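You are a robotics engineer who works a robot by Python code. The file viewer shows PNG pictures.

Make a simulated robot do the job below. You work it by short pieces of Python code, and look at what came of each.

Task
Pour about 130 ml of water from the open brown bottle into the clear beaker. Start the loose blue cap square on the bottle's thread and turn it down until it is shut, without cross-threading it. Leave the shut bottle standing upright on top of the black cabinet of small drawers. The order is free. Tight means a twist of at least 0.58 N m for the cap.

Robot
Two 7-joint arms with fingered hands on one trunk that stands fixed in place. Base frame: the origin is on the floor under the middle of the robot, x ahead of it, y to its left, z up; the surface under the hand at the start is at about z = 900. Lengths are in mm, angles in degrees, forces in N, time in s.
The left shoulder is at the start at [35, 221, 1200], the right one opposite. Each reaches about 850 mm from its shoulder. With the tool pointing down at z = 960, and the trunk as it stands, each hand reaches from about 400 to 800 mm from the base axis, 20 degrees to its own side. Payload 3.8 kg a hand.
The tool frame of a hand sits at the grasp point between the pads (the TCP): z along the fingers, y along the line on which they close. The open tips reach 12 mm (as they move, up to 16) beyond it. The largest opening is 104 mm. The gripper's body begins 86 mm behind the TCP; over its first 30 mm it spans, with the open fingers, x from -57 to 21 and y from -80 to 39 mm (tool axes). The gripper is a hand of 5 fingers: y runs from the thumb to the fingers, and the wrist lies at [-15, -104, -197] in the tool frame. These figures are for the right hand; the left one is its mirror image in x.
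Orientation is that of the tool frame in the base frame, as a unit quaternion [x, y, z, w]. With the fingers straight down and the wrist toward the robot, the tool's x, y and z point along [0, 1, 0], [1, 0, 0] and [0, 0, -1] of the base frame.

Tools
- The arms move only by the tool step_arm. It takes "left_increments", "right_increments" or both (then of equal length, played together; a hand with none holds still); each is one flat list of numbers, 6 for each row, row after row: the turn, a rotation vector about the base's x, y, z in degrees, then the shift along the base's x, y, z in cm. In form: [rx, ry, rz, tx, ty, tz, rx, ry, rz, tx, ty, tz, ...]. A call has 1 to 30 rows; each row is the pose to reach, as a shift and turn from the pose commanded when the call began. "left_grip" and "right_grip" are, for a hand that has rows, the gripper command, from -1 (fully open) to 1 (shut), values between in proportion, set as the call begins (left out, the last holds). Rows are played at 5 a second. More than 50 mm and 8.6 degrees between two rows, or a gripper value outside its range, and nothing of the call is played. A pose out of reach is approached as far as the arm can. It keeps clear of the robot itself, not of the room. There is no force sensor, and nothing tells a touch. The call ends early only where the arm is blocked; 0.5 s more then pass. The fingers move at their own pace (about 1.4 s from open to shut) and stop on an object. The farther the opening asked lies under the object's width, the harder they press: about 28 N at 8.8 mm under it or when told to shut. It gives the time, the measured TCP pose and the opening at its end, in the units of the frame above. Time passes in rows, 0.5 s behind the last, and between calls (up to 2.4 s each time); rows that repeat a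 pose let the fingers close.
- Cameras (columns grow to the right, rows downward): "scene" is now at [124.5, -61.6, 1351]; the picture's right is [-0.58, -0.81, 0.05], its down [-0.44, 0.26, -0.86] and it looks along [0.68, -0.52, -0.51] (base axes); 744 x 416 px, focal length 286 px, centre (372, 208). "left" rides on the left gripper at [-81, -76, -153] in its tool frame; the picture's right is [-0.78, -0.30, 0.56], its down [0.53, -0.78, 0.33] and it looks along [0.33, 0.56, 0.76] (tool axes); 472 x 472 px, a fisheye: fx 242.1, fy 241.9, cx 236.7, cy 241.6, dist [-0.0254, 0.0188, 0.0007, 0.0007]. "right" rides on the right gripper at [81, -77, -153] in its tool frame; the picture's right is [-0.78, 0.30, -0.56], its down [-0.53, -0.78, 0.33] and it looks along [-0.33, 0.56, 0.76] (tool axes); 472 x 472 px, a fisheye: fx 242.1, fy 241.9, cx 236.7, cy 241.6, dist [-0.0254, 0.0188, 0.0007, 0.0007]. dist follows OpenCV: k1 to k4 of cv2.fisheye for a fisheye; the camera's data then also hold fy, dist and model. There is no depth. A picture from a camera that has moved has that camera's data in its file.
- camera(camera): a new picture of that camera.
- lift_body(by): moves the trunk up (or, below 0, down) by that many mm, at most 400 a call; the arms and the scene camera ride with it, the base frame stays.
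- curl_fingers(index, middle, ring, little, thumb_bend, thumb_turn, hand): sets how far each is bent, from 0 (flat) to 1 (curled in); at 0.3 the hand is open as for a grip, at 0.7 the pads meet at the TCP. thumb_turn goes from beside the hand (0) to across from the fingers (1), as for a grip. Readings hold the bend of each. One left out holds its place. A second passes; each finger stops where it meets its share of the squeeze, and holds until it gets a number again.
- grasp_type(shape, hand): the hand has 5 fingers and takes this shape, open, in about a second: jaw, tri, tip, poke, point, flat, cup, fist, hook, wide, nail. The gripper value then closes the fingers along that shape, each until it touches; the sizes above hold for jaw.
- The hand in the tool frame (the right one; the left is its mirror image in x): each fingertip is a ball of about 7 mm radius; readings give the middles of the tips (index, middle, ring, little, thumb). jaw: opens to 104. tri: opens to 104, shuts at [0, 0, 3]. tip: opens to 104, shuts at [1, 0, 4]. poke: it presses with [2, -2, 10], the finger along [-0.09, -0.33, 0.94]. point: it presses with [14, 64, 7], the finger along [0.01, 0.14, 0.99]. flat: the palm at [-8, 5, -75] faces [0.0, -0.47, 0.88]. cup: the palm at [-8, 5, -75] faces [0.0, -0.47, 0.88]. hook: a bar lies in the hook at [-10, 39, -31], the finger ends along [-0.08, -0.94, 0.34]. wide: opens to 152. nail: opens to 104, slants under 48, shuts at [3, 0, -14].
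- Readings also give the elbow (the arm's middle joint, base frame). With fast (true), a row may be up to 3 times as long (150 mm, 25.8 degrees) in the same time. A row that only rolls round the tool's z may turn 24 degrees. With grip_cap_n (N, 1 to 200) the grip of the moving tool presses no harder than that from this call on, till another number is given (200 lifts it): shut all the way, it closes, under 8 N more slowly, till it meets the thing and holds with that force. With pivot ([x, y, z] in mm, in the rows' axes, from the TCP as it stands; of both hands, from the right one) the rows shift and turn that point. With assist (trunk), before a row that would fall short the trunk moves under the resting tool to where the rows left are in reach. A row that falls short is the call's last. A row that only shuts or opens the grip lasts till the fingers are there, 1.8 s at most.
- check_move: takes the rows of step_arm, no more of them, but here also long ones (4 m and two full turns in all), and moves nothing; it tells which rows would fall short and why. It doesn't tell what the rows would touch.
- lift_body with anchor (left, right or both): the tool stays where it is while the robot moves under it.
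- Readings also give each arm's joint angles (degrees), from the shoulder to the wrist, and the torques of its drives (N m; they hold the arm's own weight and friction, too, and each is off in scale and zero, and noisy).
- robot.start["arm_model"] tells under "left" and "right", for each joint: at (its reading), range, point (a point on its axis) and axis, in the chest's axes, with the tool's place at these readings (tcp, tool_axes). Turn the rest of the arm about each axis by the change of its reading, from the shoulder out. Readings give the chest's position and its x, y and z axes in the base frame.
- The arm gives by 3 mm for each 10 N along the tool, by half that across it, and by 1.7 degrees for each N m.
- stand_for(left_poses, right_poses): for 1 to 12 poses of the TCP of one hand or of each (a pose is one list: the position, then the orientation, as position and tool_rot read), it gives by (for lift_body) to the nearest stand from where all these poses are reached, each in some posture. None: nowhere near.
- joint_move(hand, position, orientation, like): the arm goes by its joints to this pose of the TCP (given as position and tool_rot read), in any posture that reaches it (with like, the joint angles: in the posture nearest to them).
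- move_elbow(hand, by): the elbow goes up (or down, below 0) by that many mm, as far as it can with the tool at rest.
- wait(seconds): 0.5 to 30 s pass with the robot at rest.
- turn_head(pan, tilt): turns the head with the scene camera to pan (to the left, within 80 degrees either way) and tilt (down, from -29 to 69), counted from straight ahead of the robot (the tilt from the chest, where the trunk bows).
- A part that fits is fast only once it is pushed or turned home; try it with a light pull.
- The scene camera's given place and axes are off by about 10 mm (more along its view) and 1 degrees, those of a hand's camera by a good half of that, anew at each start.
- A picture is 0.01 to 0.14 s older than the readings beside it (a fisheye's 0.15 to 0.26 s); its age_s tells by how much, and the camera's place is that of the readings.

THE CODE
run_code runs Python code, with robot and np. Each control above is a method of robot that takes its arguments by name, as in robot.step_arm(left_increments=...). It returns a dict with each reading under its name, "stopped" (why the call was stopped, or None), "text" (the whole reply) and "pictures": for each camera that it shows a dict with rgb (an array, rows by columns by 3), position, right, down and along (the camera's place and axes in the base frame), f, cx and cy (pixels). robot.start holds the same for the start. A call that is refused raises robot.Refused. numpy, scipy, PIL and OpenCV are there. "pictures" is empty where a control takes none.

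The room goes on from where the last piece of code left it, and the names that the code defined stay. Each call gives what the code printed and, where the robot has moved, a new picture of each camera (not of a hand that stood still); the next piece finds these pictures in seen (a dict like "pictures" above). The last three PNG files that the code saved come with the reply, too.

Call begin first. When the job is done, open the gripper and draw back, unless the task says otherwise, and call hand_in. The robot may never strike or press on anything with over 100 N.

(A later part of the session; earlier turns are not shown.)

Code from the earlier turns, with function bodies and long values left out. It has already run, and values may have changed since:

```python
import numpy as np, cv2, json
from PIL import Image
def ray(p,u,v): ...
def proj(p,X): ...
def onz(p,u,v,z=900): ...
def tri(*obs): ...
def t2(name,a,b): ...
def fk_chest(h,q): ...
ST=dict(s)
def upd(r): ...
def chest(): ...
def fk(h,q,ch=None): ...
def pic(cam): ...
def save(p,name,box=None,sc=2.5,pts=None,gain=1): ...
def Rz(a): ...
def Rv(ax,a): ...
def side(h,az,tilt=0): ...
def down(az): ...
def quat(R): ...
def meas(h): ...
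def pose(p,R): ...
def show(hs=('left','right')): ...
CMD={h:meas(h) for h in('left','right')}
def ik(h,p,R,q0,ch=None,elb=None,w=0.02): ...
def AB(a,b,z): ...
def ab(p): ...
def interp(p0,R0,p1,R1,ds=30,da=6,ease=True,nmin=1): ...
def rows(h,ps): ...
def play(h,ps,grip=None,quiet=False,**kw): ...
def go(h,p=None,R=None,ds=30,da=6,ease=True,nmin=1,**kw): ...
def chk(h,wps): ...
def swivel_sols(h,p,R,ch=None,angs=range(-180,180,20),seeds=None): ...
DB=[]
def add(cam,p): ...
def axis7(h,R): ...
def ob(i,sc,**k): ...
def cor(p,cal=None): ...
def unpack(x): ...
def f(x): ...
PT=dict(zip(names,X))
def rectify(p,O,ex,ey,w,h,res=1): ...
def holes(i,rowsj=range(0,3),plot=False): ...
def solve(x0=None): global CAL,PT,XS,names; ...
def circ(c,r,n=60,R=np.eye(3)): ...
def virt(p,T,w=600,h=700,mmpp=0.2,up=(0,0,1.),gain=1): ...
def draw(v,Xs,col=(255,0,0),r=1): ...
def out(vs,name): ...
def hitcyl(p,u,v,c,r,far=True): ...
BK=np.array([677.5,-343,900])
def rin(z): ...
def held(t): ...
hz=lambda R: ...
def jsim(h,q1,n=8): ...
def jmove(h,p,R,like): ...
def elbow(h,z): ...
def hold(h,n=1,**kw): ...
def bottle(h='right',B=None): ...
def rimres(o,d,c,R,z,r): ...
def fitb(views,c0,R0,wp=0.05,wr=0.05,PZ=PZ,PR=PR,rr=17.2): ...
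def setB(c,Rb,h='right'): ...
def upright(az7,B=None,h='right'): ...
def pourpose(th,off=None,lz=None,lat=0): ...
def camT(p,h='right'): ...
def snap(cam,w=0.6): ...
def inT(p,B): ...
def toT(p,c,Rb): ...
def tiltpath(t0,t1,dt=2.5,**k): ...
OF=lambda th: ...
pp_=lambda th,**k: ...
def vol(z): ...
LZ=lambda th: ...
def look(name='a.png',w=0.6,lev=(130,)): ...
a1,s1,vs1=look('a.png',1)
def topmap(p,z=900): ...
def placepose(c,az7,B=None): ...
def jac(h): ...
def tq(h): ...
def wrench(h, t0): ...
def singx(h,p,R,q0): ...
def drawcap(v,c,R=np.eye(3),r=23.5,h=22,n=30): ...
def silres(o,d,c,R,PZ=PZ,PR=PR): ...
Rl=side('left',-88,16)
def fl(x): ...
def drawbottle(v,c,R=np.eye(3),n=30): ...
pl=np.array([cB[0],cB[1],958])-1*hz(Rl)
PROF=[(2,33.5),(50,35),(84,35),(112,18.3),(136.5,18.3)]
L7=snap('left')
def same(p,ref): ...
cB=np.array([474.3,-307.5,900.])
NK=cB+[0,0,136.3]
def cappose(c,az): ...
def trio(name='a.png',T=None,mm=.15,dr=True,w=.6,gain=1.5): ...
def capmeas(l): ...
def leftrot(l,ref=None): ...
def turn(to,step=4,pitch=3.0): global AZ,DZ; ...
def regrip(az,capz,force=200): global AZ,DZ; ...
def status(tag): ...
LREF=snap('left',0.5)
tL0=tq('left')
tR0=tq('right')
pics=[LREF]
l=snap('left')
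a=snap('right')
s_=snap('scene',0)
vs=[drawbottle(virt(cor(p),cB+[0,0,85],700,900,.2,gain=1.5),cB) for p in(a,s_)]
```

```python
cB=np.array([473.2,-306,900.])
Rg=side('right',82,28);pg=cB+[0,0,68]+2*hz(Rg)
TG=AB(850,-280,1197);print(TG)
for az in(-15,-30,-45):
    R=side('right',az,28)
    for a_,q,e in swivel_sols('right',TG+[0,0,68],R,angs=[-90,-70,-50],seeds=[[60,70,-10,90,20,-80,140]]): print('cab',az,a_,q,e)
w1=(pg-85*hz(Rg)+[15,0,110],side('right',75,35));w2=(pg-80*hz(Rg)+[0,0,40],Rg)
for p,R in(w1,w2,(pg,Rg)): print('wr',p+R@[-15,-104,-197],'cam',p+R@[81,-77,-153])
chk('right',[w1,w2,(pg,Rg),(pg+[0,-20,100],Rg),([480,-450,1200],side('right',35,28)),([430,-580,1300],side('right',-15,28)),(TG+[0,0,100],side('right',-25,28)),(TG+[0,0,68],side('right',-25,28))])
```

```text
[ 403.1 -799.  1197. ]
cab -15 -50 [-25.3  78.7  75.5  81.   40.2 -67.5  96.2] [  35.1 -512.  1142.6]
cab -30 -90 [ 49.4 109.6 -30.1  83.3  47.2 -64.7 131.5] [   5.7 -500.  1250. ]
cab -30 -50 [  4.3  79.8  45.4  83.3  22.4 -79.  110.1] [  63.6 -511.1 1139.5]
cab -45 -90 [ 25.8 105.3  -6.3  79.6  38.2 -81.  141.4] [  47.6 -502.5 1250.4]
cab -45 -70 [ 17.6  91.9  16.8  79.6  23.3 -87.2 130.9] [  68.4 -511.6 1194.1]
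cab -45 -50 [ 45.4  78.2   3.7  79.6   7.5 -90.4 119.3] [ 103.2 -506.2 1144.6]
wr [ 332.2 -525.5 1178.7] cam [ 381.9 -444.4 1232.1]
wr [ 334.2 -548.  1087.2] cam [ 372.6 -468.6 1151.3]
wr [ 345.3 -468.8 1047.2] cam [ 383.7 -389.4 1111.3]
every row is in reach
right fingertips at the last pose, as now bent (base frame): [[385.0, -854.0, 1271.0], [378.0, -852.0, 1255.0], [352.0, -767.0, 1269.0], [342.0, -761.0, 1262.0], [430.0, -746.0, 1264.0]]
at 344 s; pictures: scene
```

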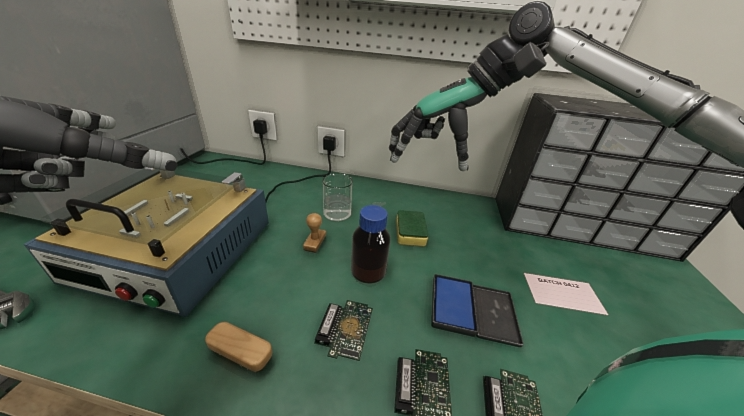

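```python
go('right',*w1,ds=25,da=6)
go('right',*w2,ds=18,da=4)
a=snap('right');s_=snap('scene',0)
def drawboth(v,c,R=np.eye(3)):
    for z,rr in PROF[:3]: draw(v,circ(c+R[:,2]*z,rr,30,R))
    return drawcap(v,c+R[:,2]*115.6,R,r=23.7,h=25)
vs=[drawboth(virt(cor(p),cB+[0,0,75],700,900,.2,gain=1.5),cB) for p in(a,s_)];out(vs,'a.png')
```

```text
right [ 476.6 -388.9 1077.7] dp [-0.  -0.7 -0.3] dr [-0.3 -0.1  0.3] open 99.1 q [-29.3, 70.5, 49.5, 106.4, 113.4, -52.4, 27.7] elb [14.7, -504.4, 1100.7]
t 347.4 chest [4.6, 1.1, 1175.1] 6.6 None
right [ 462.9 -382.5 1007.2] dp [ 0.6  0.7 -0.8] dr [ 0.2  0.  -0.1] open 99.1 q [-24.6, 65.5, 35.4, 100.0, 127.1, -52.5, 7.9] elb [6.8, -494.5, 1068.7]
t 348.8 chest [4.7, 1.0, 1174.9] 6.7 None
at 349 s; pictures: scene, right, a.png
```

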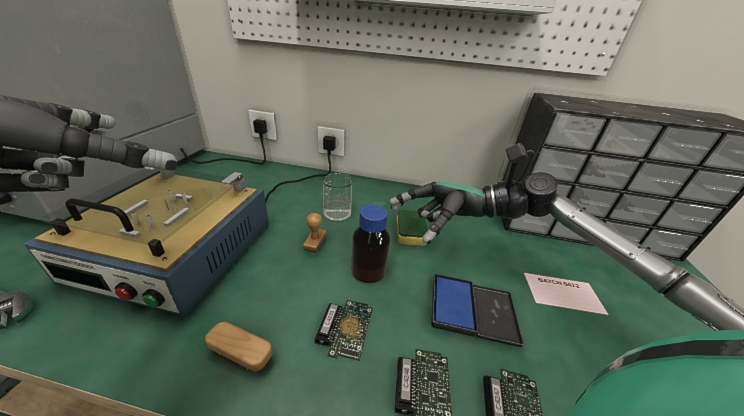

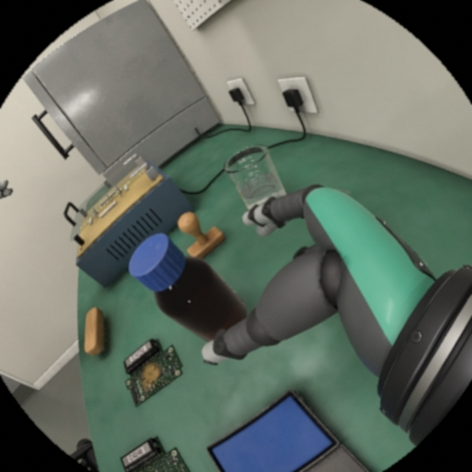

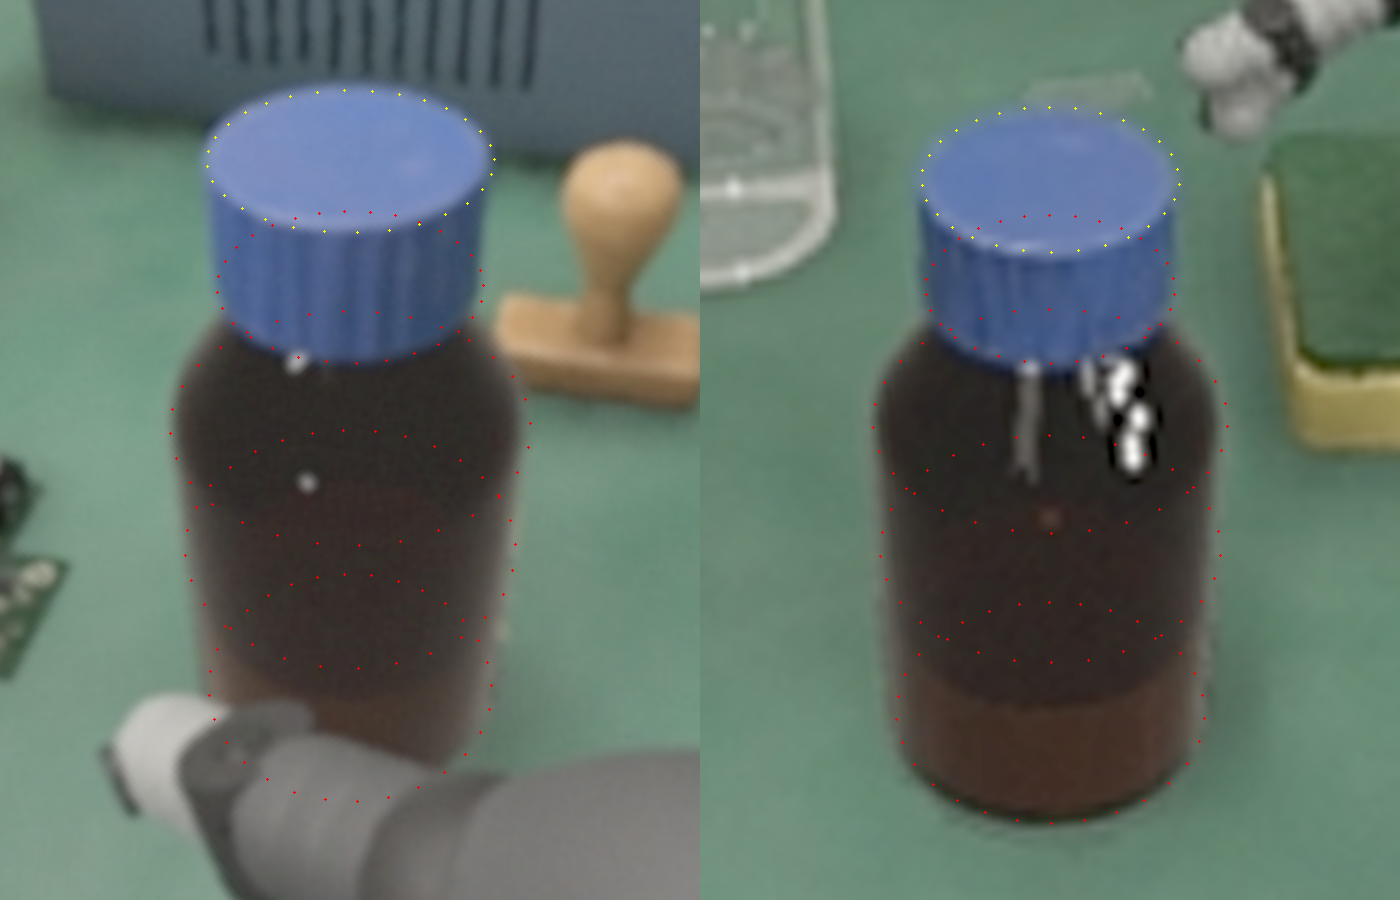

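```python
go('right',pg-35*hz(Rg)+[0,0,16],ds=12,quiet=True);go('right',pg,ds=8)
hold('right',1,grip=1,grip_cap_n=4,quiet=True);hold('right',2,quiet=True);hold('right',3,grip=1,grip_cap_n=12,quiet=True);hold('right',4,grip=1,grip_cap_n=200);print(ST['right_fingertips'])
G1=snap('right');BinT=toT(G1,cB,np.eye(3))
go('right',pg+[0,0,25],ds=6);G2=snap('right',2);s_=snap('scene',0);c,Rb=inT(G2,BinT)
vs=[drawboth(virt(cor(G1),cB+[0,0,75],600,900,.22,gain=1.5),cB)]+[drawboth(virt(cor(p),c+[0,0,75],600,900,.22,gain=1.5),c,Rb) for p in(G2,s_)];out(vs,'a.png')
```

```text
right [ 473.8 -303.9  967.9] dp [ 0.3  0.1 -0.1] dr [ 0.  0. -0.] open 99.1 q [-23.2, 67.8, 22.6, 109.2, 123.6, -36.8, 10.9] elb [18.5, -496.6, 1070.2]
t 352.8 chest [4.7, -0.3, 1173.3] 6.7 None
right [ 474.7 -302.8  967.3] dp [ 1.2  1.2 -0.7] dr [ 0.   0.1 -0.2] open 54.7 q [-23.2, 67.9, 22.6, 109.2, 123.6, -36.7, 10.9] elb [20.0, -495.4, 1073.4]
t 357.1 chest [4.6, -0.2, 1173.3] 6.7 None
[[9.6, 37.1, 4.7], [-9.2, 39.4, 5.1], [-25.2, -5.2, -65.2], [-37.3, -5.7, -70.4], [0.6, -35.7, 3.2]]
right [ 474.2 -304.4  992.5] dp [ 0.7 -0.4 -0.5] dr [ 0.1  0.2 -0.1] open 54.5 q [-24.9, 68.7, 27.4, 110.8, 122.2, -38.3, 15.3] elb [15.6, -498.5, 1077.9]
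t 359.2 chest [5.1, -0.5, 1173.3] 6.7 None
at 361 s; pictures: scene, right, a.png
```

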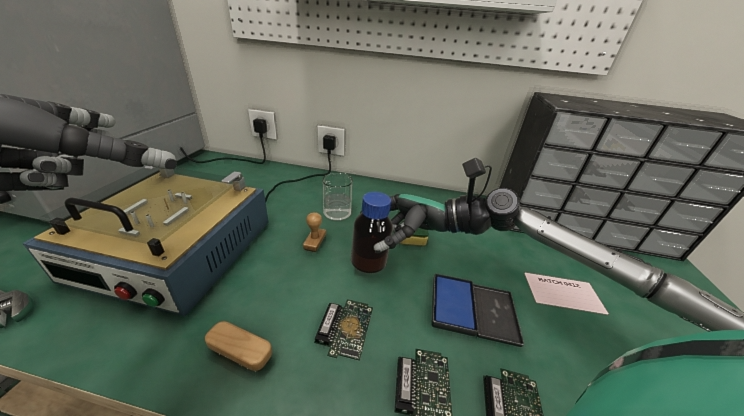

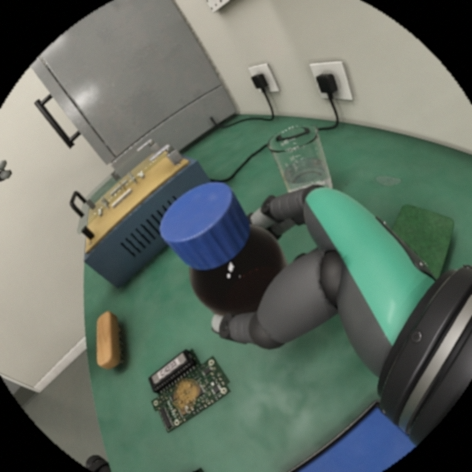

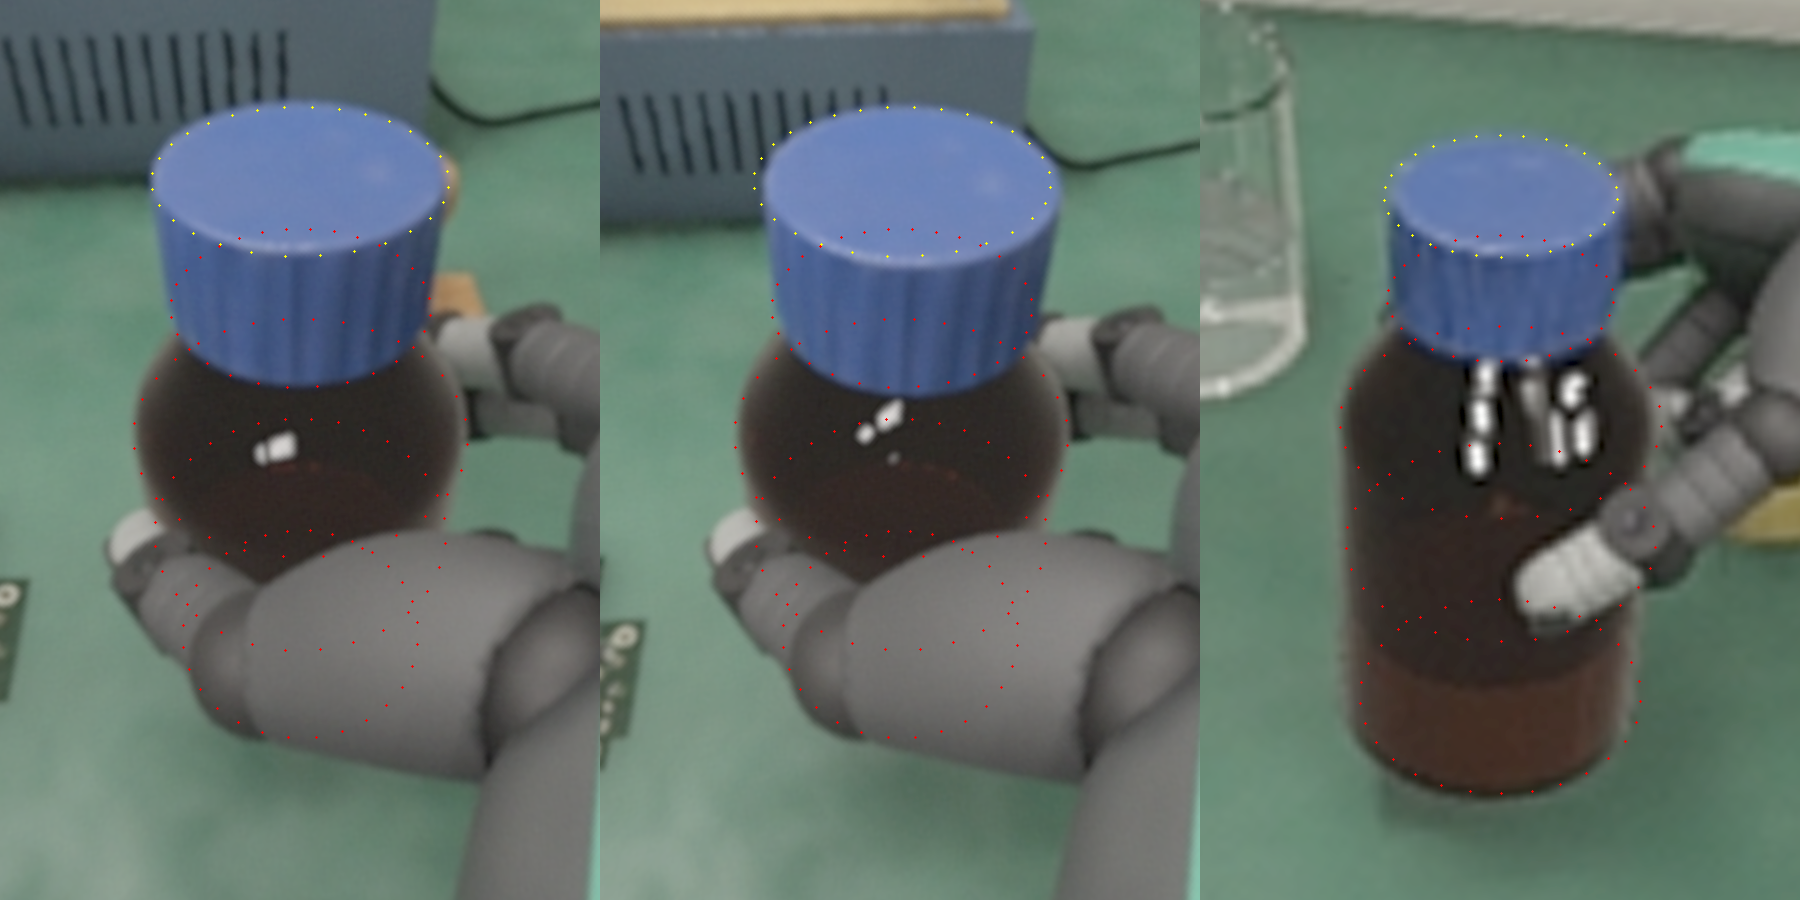

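```python
go('right',pg+[0,-20,100],Rg,ds=18,quiet=True)
go('right',[490,-450,1200],side('right',35,28),ds=20,da=5)
go('right',[450,-590,1310],side('right',-15,28),ds=20,da=5)
upd(robot.turn_head(pan=-52,tilt=12))
G3=snap('right');s_=snap('scene',0);c,Rb=inT(G3,BinT)
vs=[drawboth(virt(cor(p),c+[0,0,75],600,900,.22,gain=1.5),c,Rb) for p in(G3,s_)];out(vs,'a.png')
save(G3,'b.png',sc=2,pts=proj(cor(G3),np.vstack([list(PT.values()),circ(TG,35,24)])))
```

```text
right [ 491.3 -449.9 1198.8] dp [ 1.3  0.1 -1.2] dr [0.4 0.1 0. ] open 54.1 q [-32.6, 69.9, 69.1, 120.6, 68.9, -56.9, 91.9] elb [4.8, -506.6, 1104.8]
t 365.5 chest [4.5, -0.1, 1175.5] 6.7 None
right [ 451.4 -588.2 1310.1] dp [1.4 1.8 0.1] dr [-0.2  0.4  0.2] open 53.9 q [-27.7, 87.6, 75.0, 110.3, 38.5, -95.1, 122.3] elb [58.5, -512.7, 1180.8]
t 369.0 chest [4.4, -0.1, 1175.5] 6.6 None
at 371 s; pictures: scene, right, a.png, b.png
```

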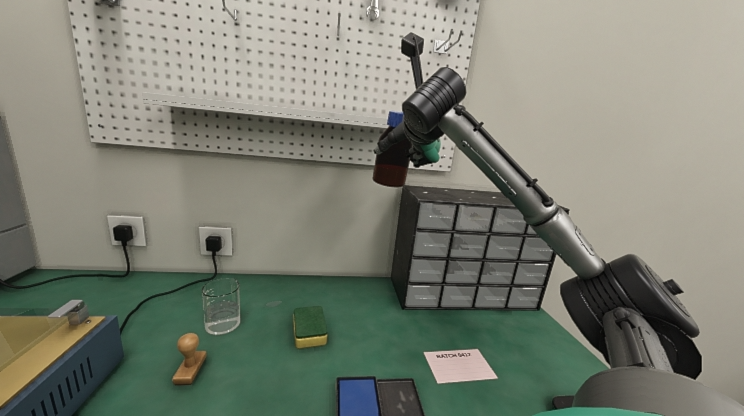

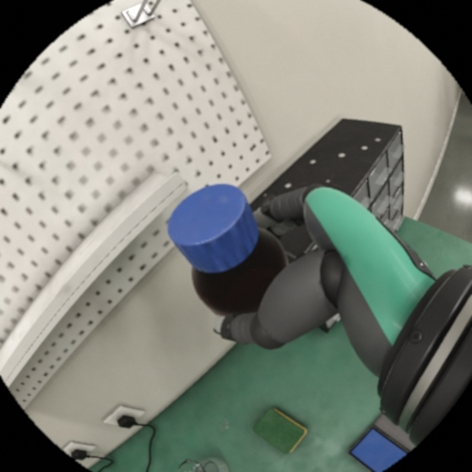

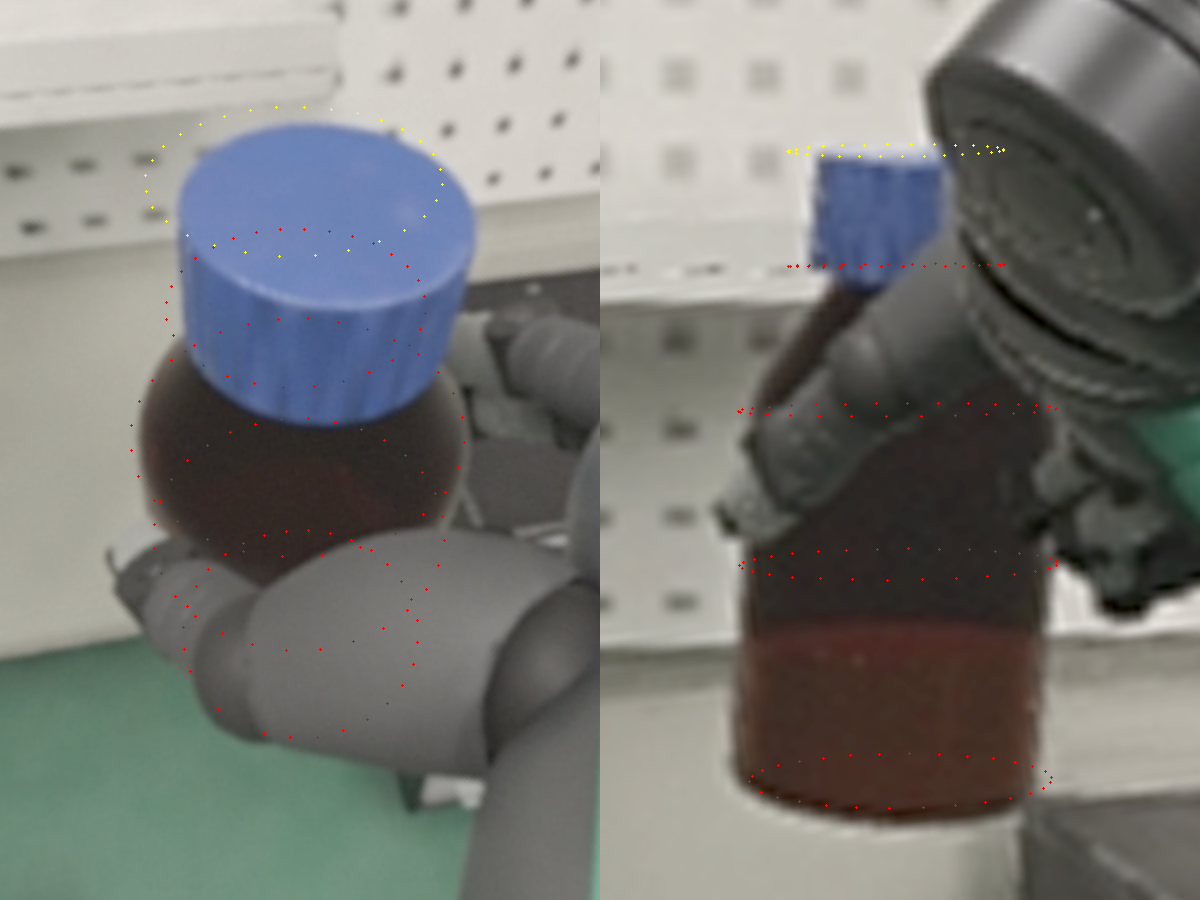

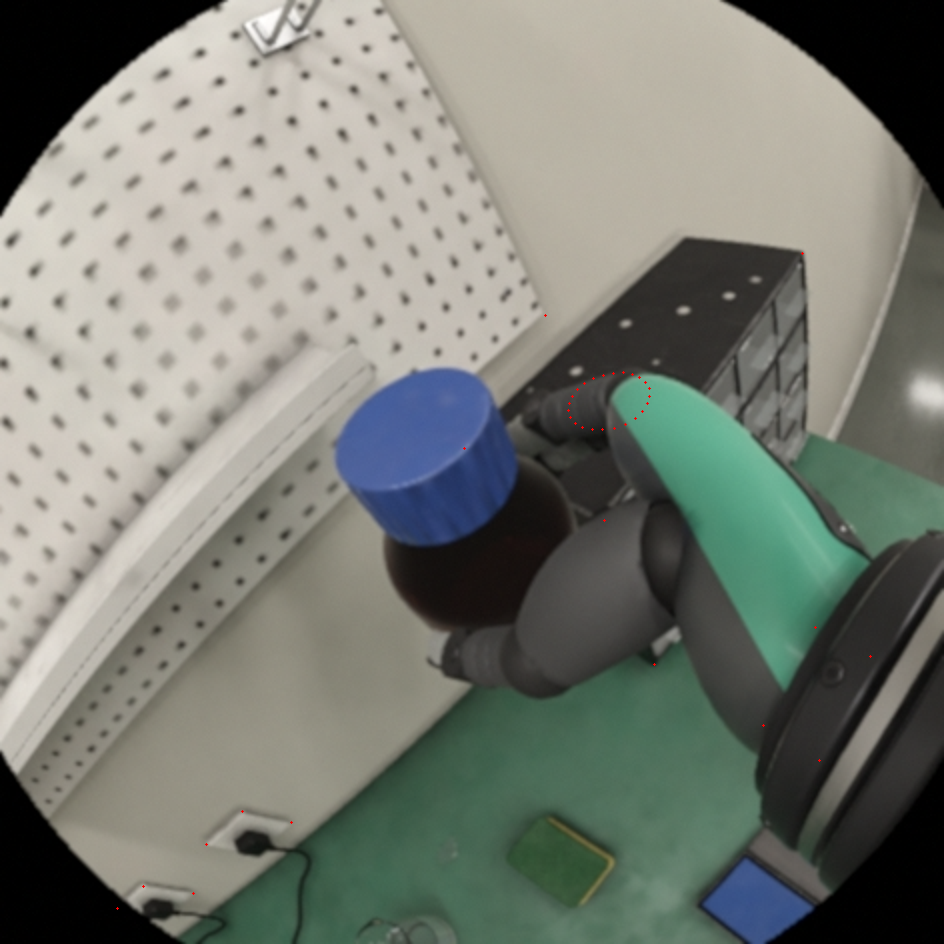

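```python
QZ=np.array([0,1.5,5,80,86,92,112,115.5,115.7,139.2,140.7]);QR=np.array([31,33.5,35,35,34.7,32.2,18.3,18.3,23.7,23.7,22.7])
c2,R2_=fitb([(vs[0],[(178,215),(320,122),(478,235),(182,300),(462,300),(160,375),(139,445),(146,505),(468,440),(458,500),(230,142),(420,150)],[(330,307),(240,285),(420,295)],1),
(vs[1],[(215,165),(210,275),(280,148),(160,390),(140,560),(135,680),(131,765),(200,812),(290,826),(400,812),(437,780),(447,620)],[],.7)],c,Rb,PZ=QZ,PR=QR,rr=22.7)
BinT=toT(G3,c2,R2_);print(c2,R2_[:,2]*57.3)
AZP=-62
go('right',*placepose(AB(755,-270,1240),AZP),ds=18,da=3)
go('right',*placepose(TG+[0,0,22],AZP),ds=14,da=3)
upd(robot.turn_head(pan=-60,tilt=5))
G4=snap('right');s_=snap('scene',0);c,Rb=inT(G4,BinT);print(c,ab(c))
vs=[drawboth(virt(cor(p),c+[0,0,65],700,900,.24,gain=1.5),c,Rb) for p in(G4,s_)]
for v in vs: draw(v,circ(TG,35,24),(0,255,255))
out(vs,'a.png')
```

```text
fit [-0.4 -1.  -1.1  7.3 -2.6] res [-0.2  0.1 -0.1  0.1  0.  -1.   0.1  0.5 -0.5 -0.  -0.1 -0.  -0.3  0.1  0.1 -0.6  3.  -0.1 -1.3 -0.3 -0.5 -0.  -0.2 -0.1 -0.3 -0.1 -0.6]
[ 454.7 -593.3 1241.9] [-6.6  3.7 56.8]
right [ 346.2 -724.6 1307.3] dp [-0.6  0.2 -0.8] dr [-0.1 -0.  -0.1] open 53.4 q [-22.3, 79.3, 83.3, 95.9, 36.7, -95.0, 96.4] elb [33.9, -514.1, 1151.4]
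t 373.6 chest [3.5, -0.9, 1177.2] 6.5 None
right [ 408.7 -800.1 1286.4] dp [ 1.8 -1.  -0.7] dr [-0.1 -0.  -0.1] open 53.4 q [-25.2, 88.8, 74.6, 72.9, 40.0, -77.2, 96.9] elb [62.3, -514.5, 1184.8]
t 375.8 chest [3.6, -1.1, 1177.2] 6.5 None
[ 404.1 -800.  1219.2] [ 851.4 -280.  1219.2]
at 377 s; pictures: scene, right, a.png
```

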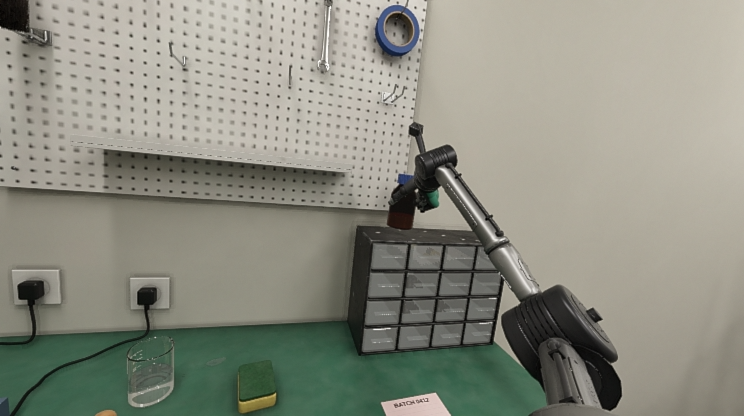

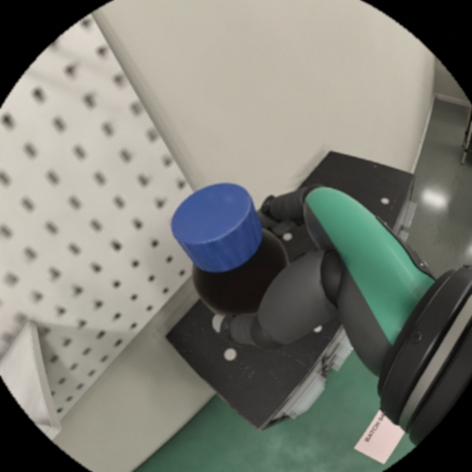

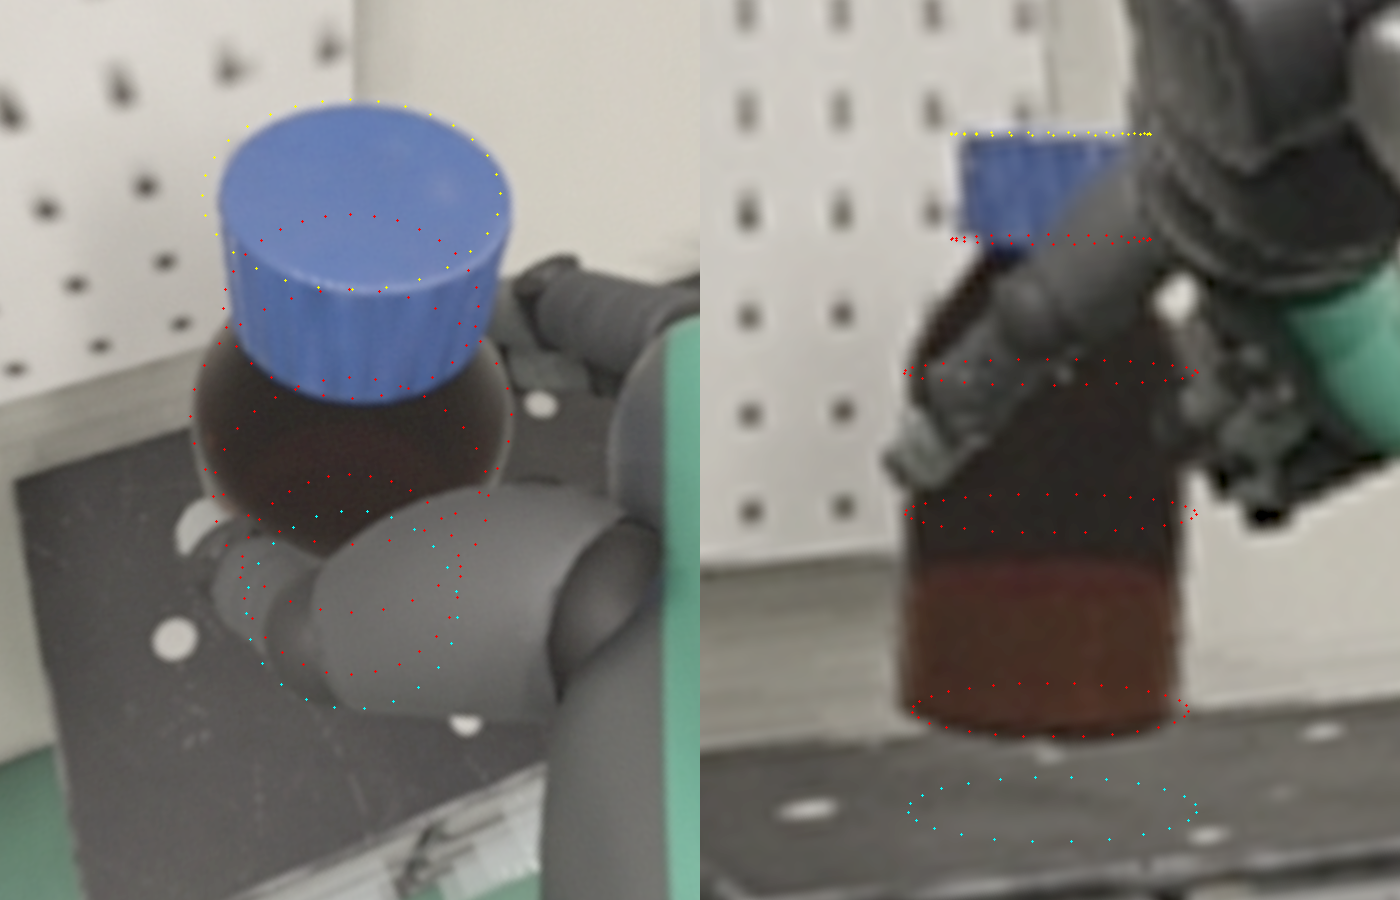

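```python
c2,R2_=fitb([(vs[0],[(219,195),(362,101),(512,205),(226,270),(500,280),(205,350),(192,415),(205,480),(514,415),(500,485),(270,125),(455,128)],[(365,292)],1),
(vs[1],[(258,140),(260,235),(215,330),(203,520),(200,620),(199,705),(270,735),(345,741),(430,735),(478,718),(483,600),(485,500)],[],.7)],c,Rb,PZ=QZ,PR=QR,rr=22.7)
BinT=toT(G4,c2,R2_);print(c2,R2_[:,2]*57.3)
go('right',*placepose(TG+[0,0,10],AZP),ds=4,da=1,quiet=True);go('right',*placepose(TG+[0,0,8],AZP),nmin=2,quiet=True);t0=tq('right')
for dz in(6,4,2,0,-2,-4,-6,-8):
    go('right',*placepose(TG+[0,0,dz],AZP),nmin=2,quiet=True);w=wrench('right',t0);lag=meas('right')[0]-CMD['right'][0];print(dz,lag,np.round(tq('right')-t0,2).tolist(),w[:3])
    if w[2]<-4.5 or lag[2]>2.3: break
G5=snap('right');s_=snap('scene',0)
vs=[drawboth(virt(cor(p),TG+[0,0,65],700,900,.24,gain=1.5),TG) for p in(G5,s_)];out(vs,'a.png')
```

```text
fit [-0.3  0.8  0.5  2.1  0.7] res [-0.3  0.3 -0.4 -0.2  0.2  0.5 -0.3 -0.5  0.2  0.8 -0.2 -0.2  0.2  0.5  0.5  0.7 -0.4 -0.4  0.3 -0.  -0.2 -0.5  0.3 -1.  -1.4]
[ 406.5 -798.9 1219.8] [-2.3 -0.2 57.3]
6 [1.6 0.5 0.6] [-0.74, 0.13, -0.2, 0.21, -0.02, 0.1, 0.07] [ 1.4  0.5 -1. ]
4 [ 0.5 -0.1  0.1] [-0.77, -0.57, -0.7, 0.06, 0.04, -0.28, 0.02] [ 0.   1.6 -2.3]
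2 [0.3 2.  1.8] [-2.53, -2.8, -2.23, -0.82, 0.38, -1.05, -0.08] [ 0.   1.6 -6.8]
at 382 s; pictures: scene, right, a.png
```

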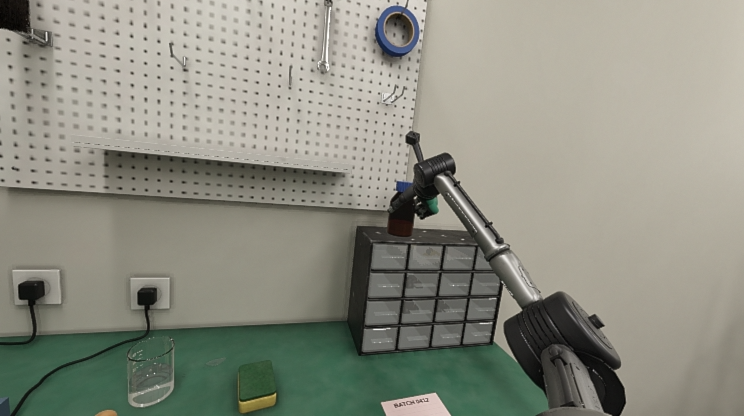

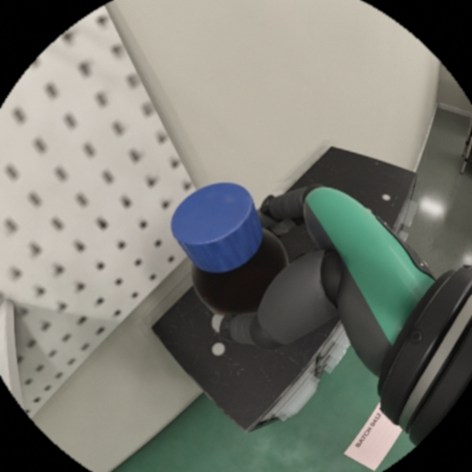

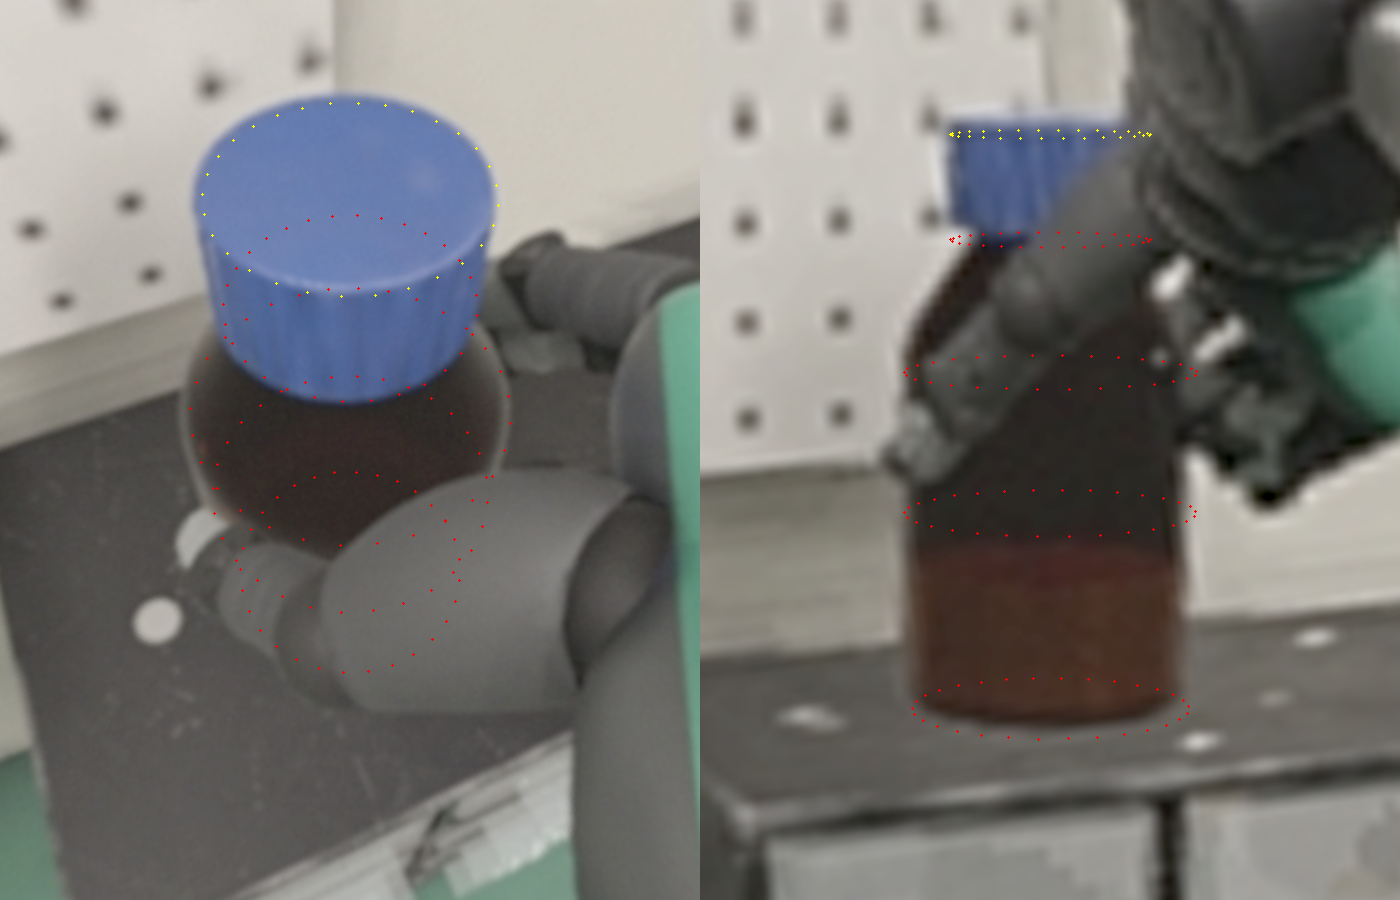

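```python
hold('right',3,grip=1,grip_cap_n=4,quiet=True)
hold('right',3,grip=-0.6,quiet=True);hold('right',2,grip=-1,grip_cap_n=200)
p,R=CMD['right']
go('right',p-50*hz(R)+[0,0,15],ds=10,quiet=True)
go('right',p-120*hz(R)+[0,0,35],ds=15)
G6=snap('right');s_=snap('scene',0);T2=TG+[0,0,3]
vs=[drawboth(virt(cor(p),T2+[0,0,65],700,900,.24,gain=1.5),T2) for p in(G6,s_)];out(vs,'a.png')
```

```text
right [ 406.9 -798.7 1265.8] dp [-0.2  1.1 -0.6] dr [ 0.2  0.3 -0.3] open 97.8 q [-25.5, 87.0, 73.3, 74.1, 40.2, -76.9, 95.3] elb [54.8, -514.6, 1179.1]
t 390.0 chest [2.3, 0.9, 1176.4] 6.5 None
right [ 293.6 -761.1 1300. ] dp [ 0.5  1.2 -1.4] dr [ 0.1  0.3 -0.2] open 97.8 q [-15.4, 75.6, 85.2, 91.9, 34.8, -95.1, 82.5] elb [25.9, -511.4, 1134.4]
t 394.3 chest [2.2, 0.9, 1176.4] 6.5 None
at 395 s; pictures: scene, right, a.png
```

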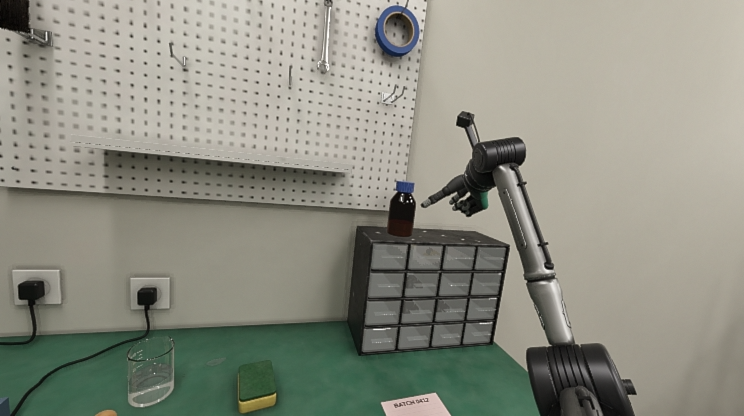

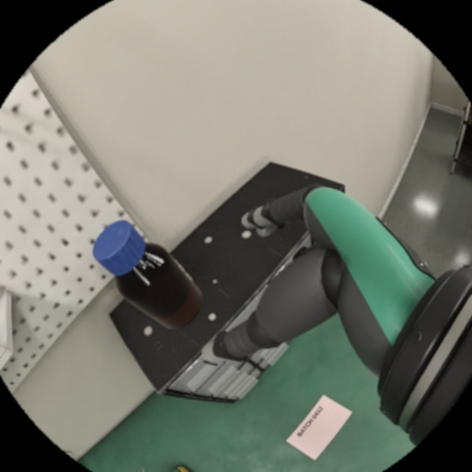

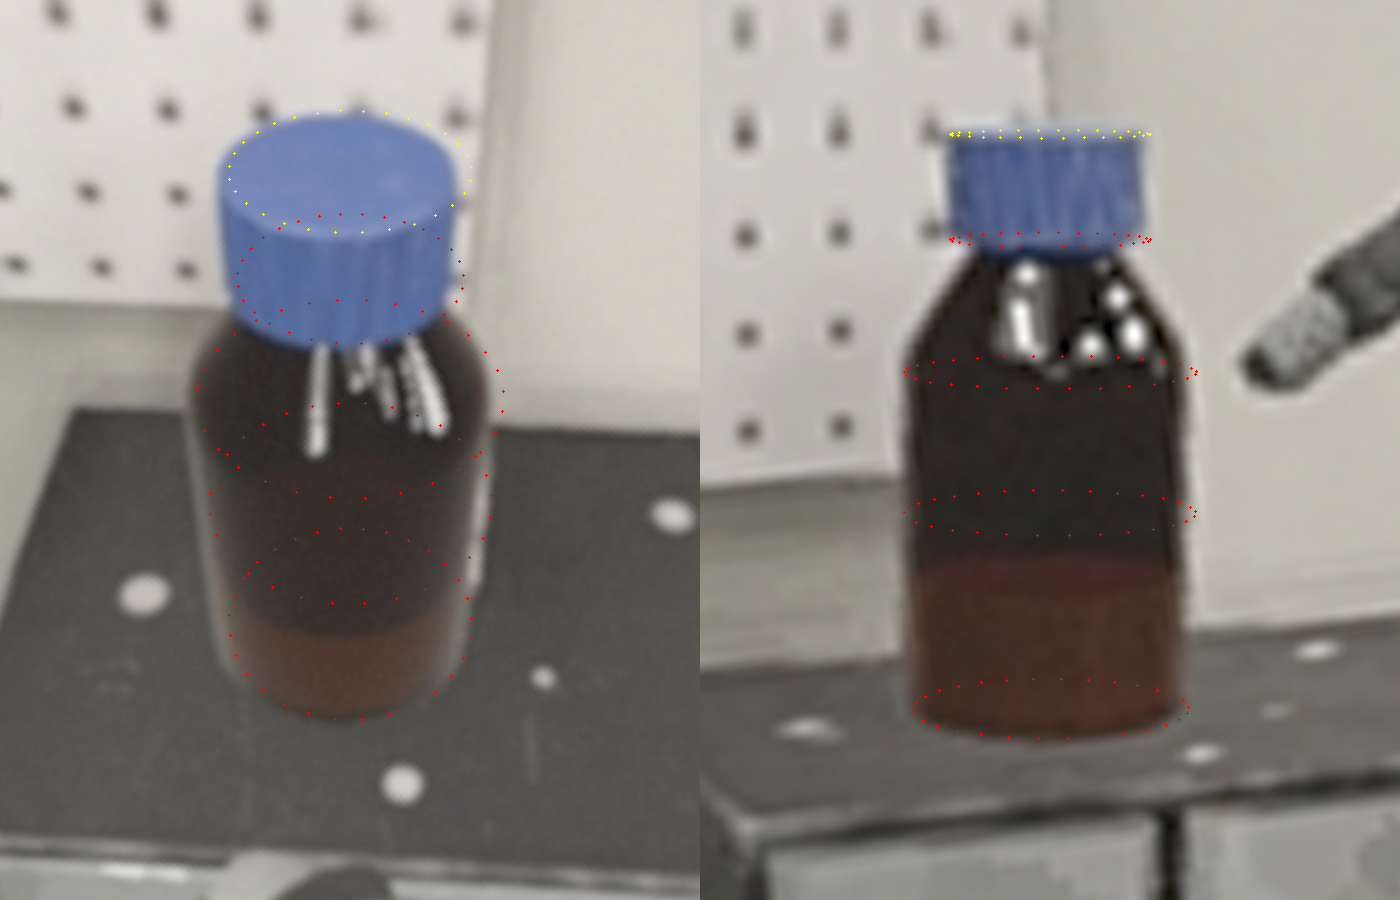

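```python
go('right',[400,-600,1270],side('right',-5,35),ds=25,da=6,quiet=True)
Ri=side('right',15,45);Ri=Rv(axis7('right',Ri),-45)@Ri
go('right',[600,-500,1130],Ri,ds=25,da=6)
upd(robot.turn_head(pan=-36,tilt=25))
F1=snap('right');F2=snap('scene',0)
def topv(p,c=(660,-440),z=900,w=700,res=.4): return dict(rgb=rectify(cor(p),np.array([c[0]+w/2*res,c[1]+w/2*res,z]),np.array([0,-1.,0]),np.array([-1.,0,0]),w,w,res))
out([topv(a1),topv(F1)],'a.png')
v=virt(cor(F1),BK+[0,0,50],700,800,.2,gain=1.3);draw(v,circ([BK[0],BK[1],941.1],33.2,24));draw(v,circ(BK+[0,0,95.5],34.5,36),(0,0,255));out([v],'b.png')
```

```text
right [ 600.7 -499.8 1130. ] dp [0.7 0.2 0. ] dr [-0.1 -0.1 -0.1] open 97.8 q [-37.7, 106.2, 53.6, 93.2, 57.5, -61.6, 71.1] elb [130.6, -496.7, 1233.0]
t 402.9 chest [3.8, -0.2, 1174.4] 6.7 None
at 405 s; pictures: scene, right, a.png, b.png
```

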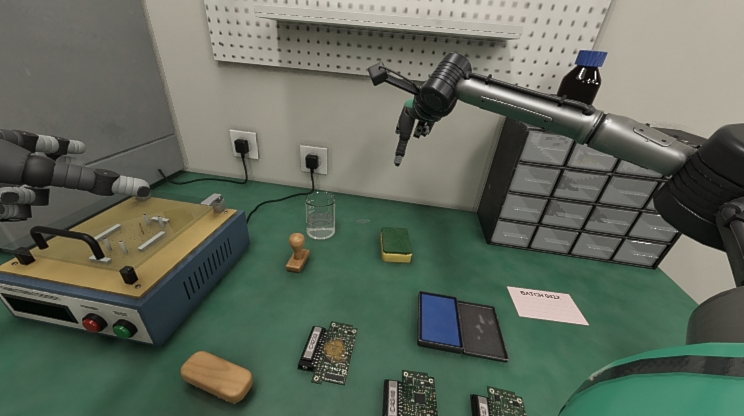

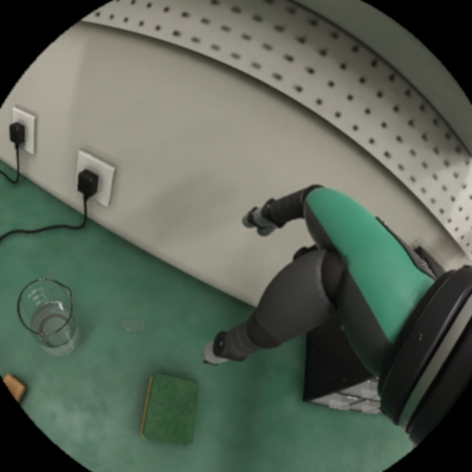

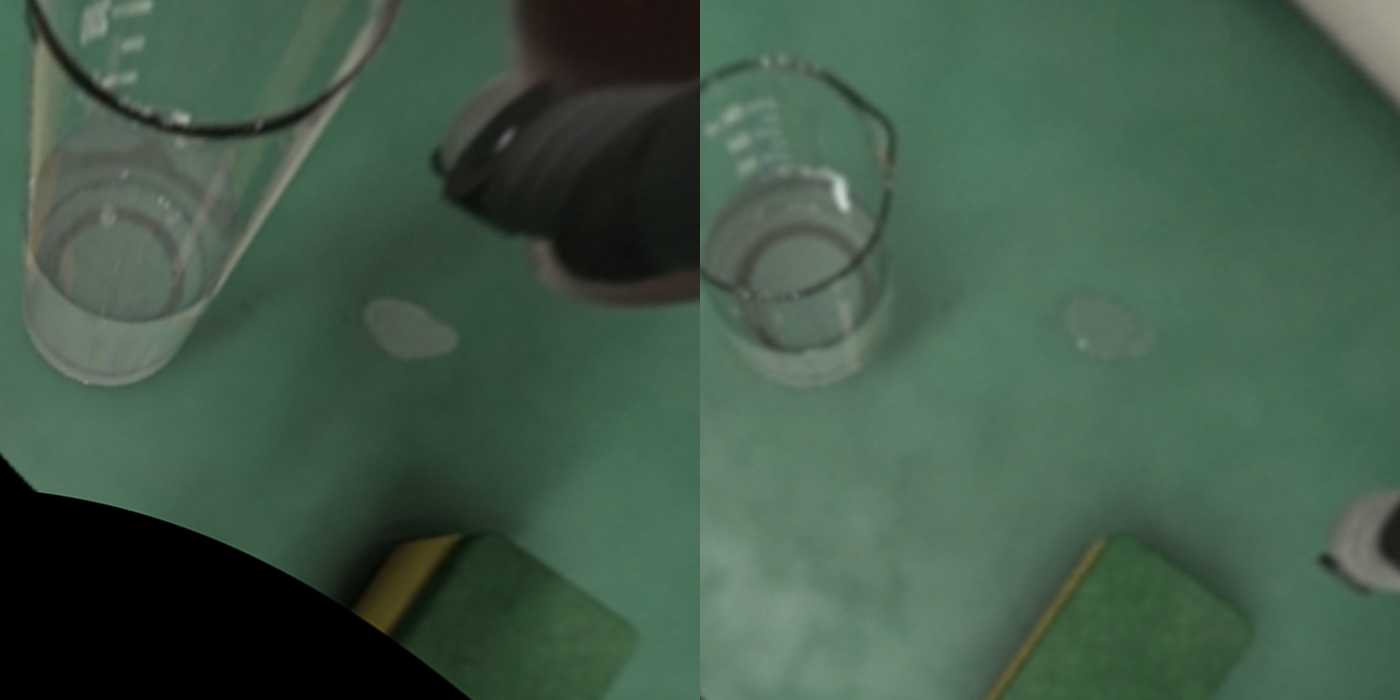

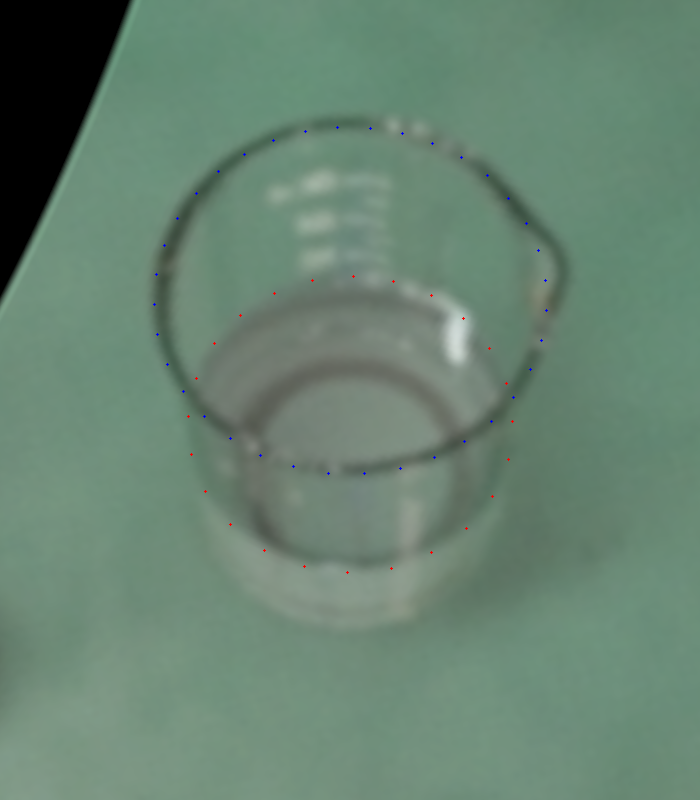

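```python
go('right',[480,-400,1200],down(30),ds=25,da=6)
upd(robot.turn_head(pan=-40,tilt=27));F3=snap('scene');F4=snap('right',0)
def tm(p): return rectify(cor(p),np.array([850,150,905]),np.array([0,-1.,0]),np.array([-1.,0,0]),850,750,1.1)
Image.fromarray(np.hstack([tm(DB[0]),tm(F3)])).save('a.png');save(F3,'b.png',sc=2)
```

```text
right [ 481.  -398.8 1201.2] dp [1.  1.2 1.2] dr [-0.2 -0.   0.2] open 97.8 q [-25.9, 104.4, 60.4, 88.4, 113.4, -81.3, -16.2] elb [107.5, -498.8, 1243.2]
t 410.7 chest [3.9, -0.2, 1174.4] 6.7 None
at 413 s; pictures: scene, right, a.png, b.png
```

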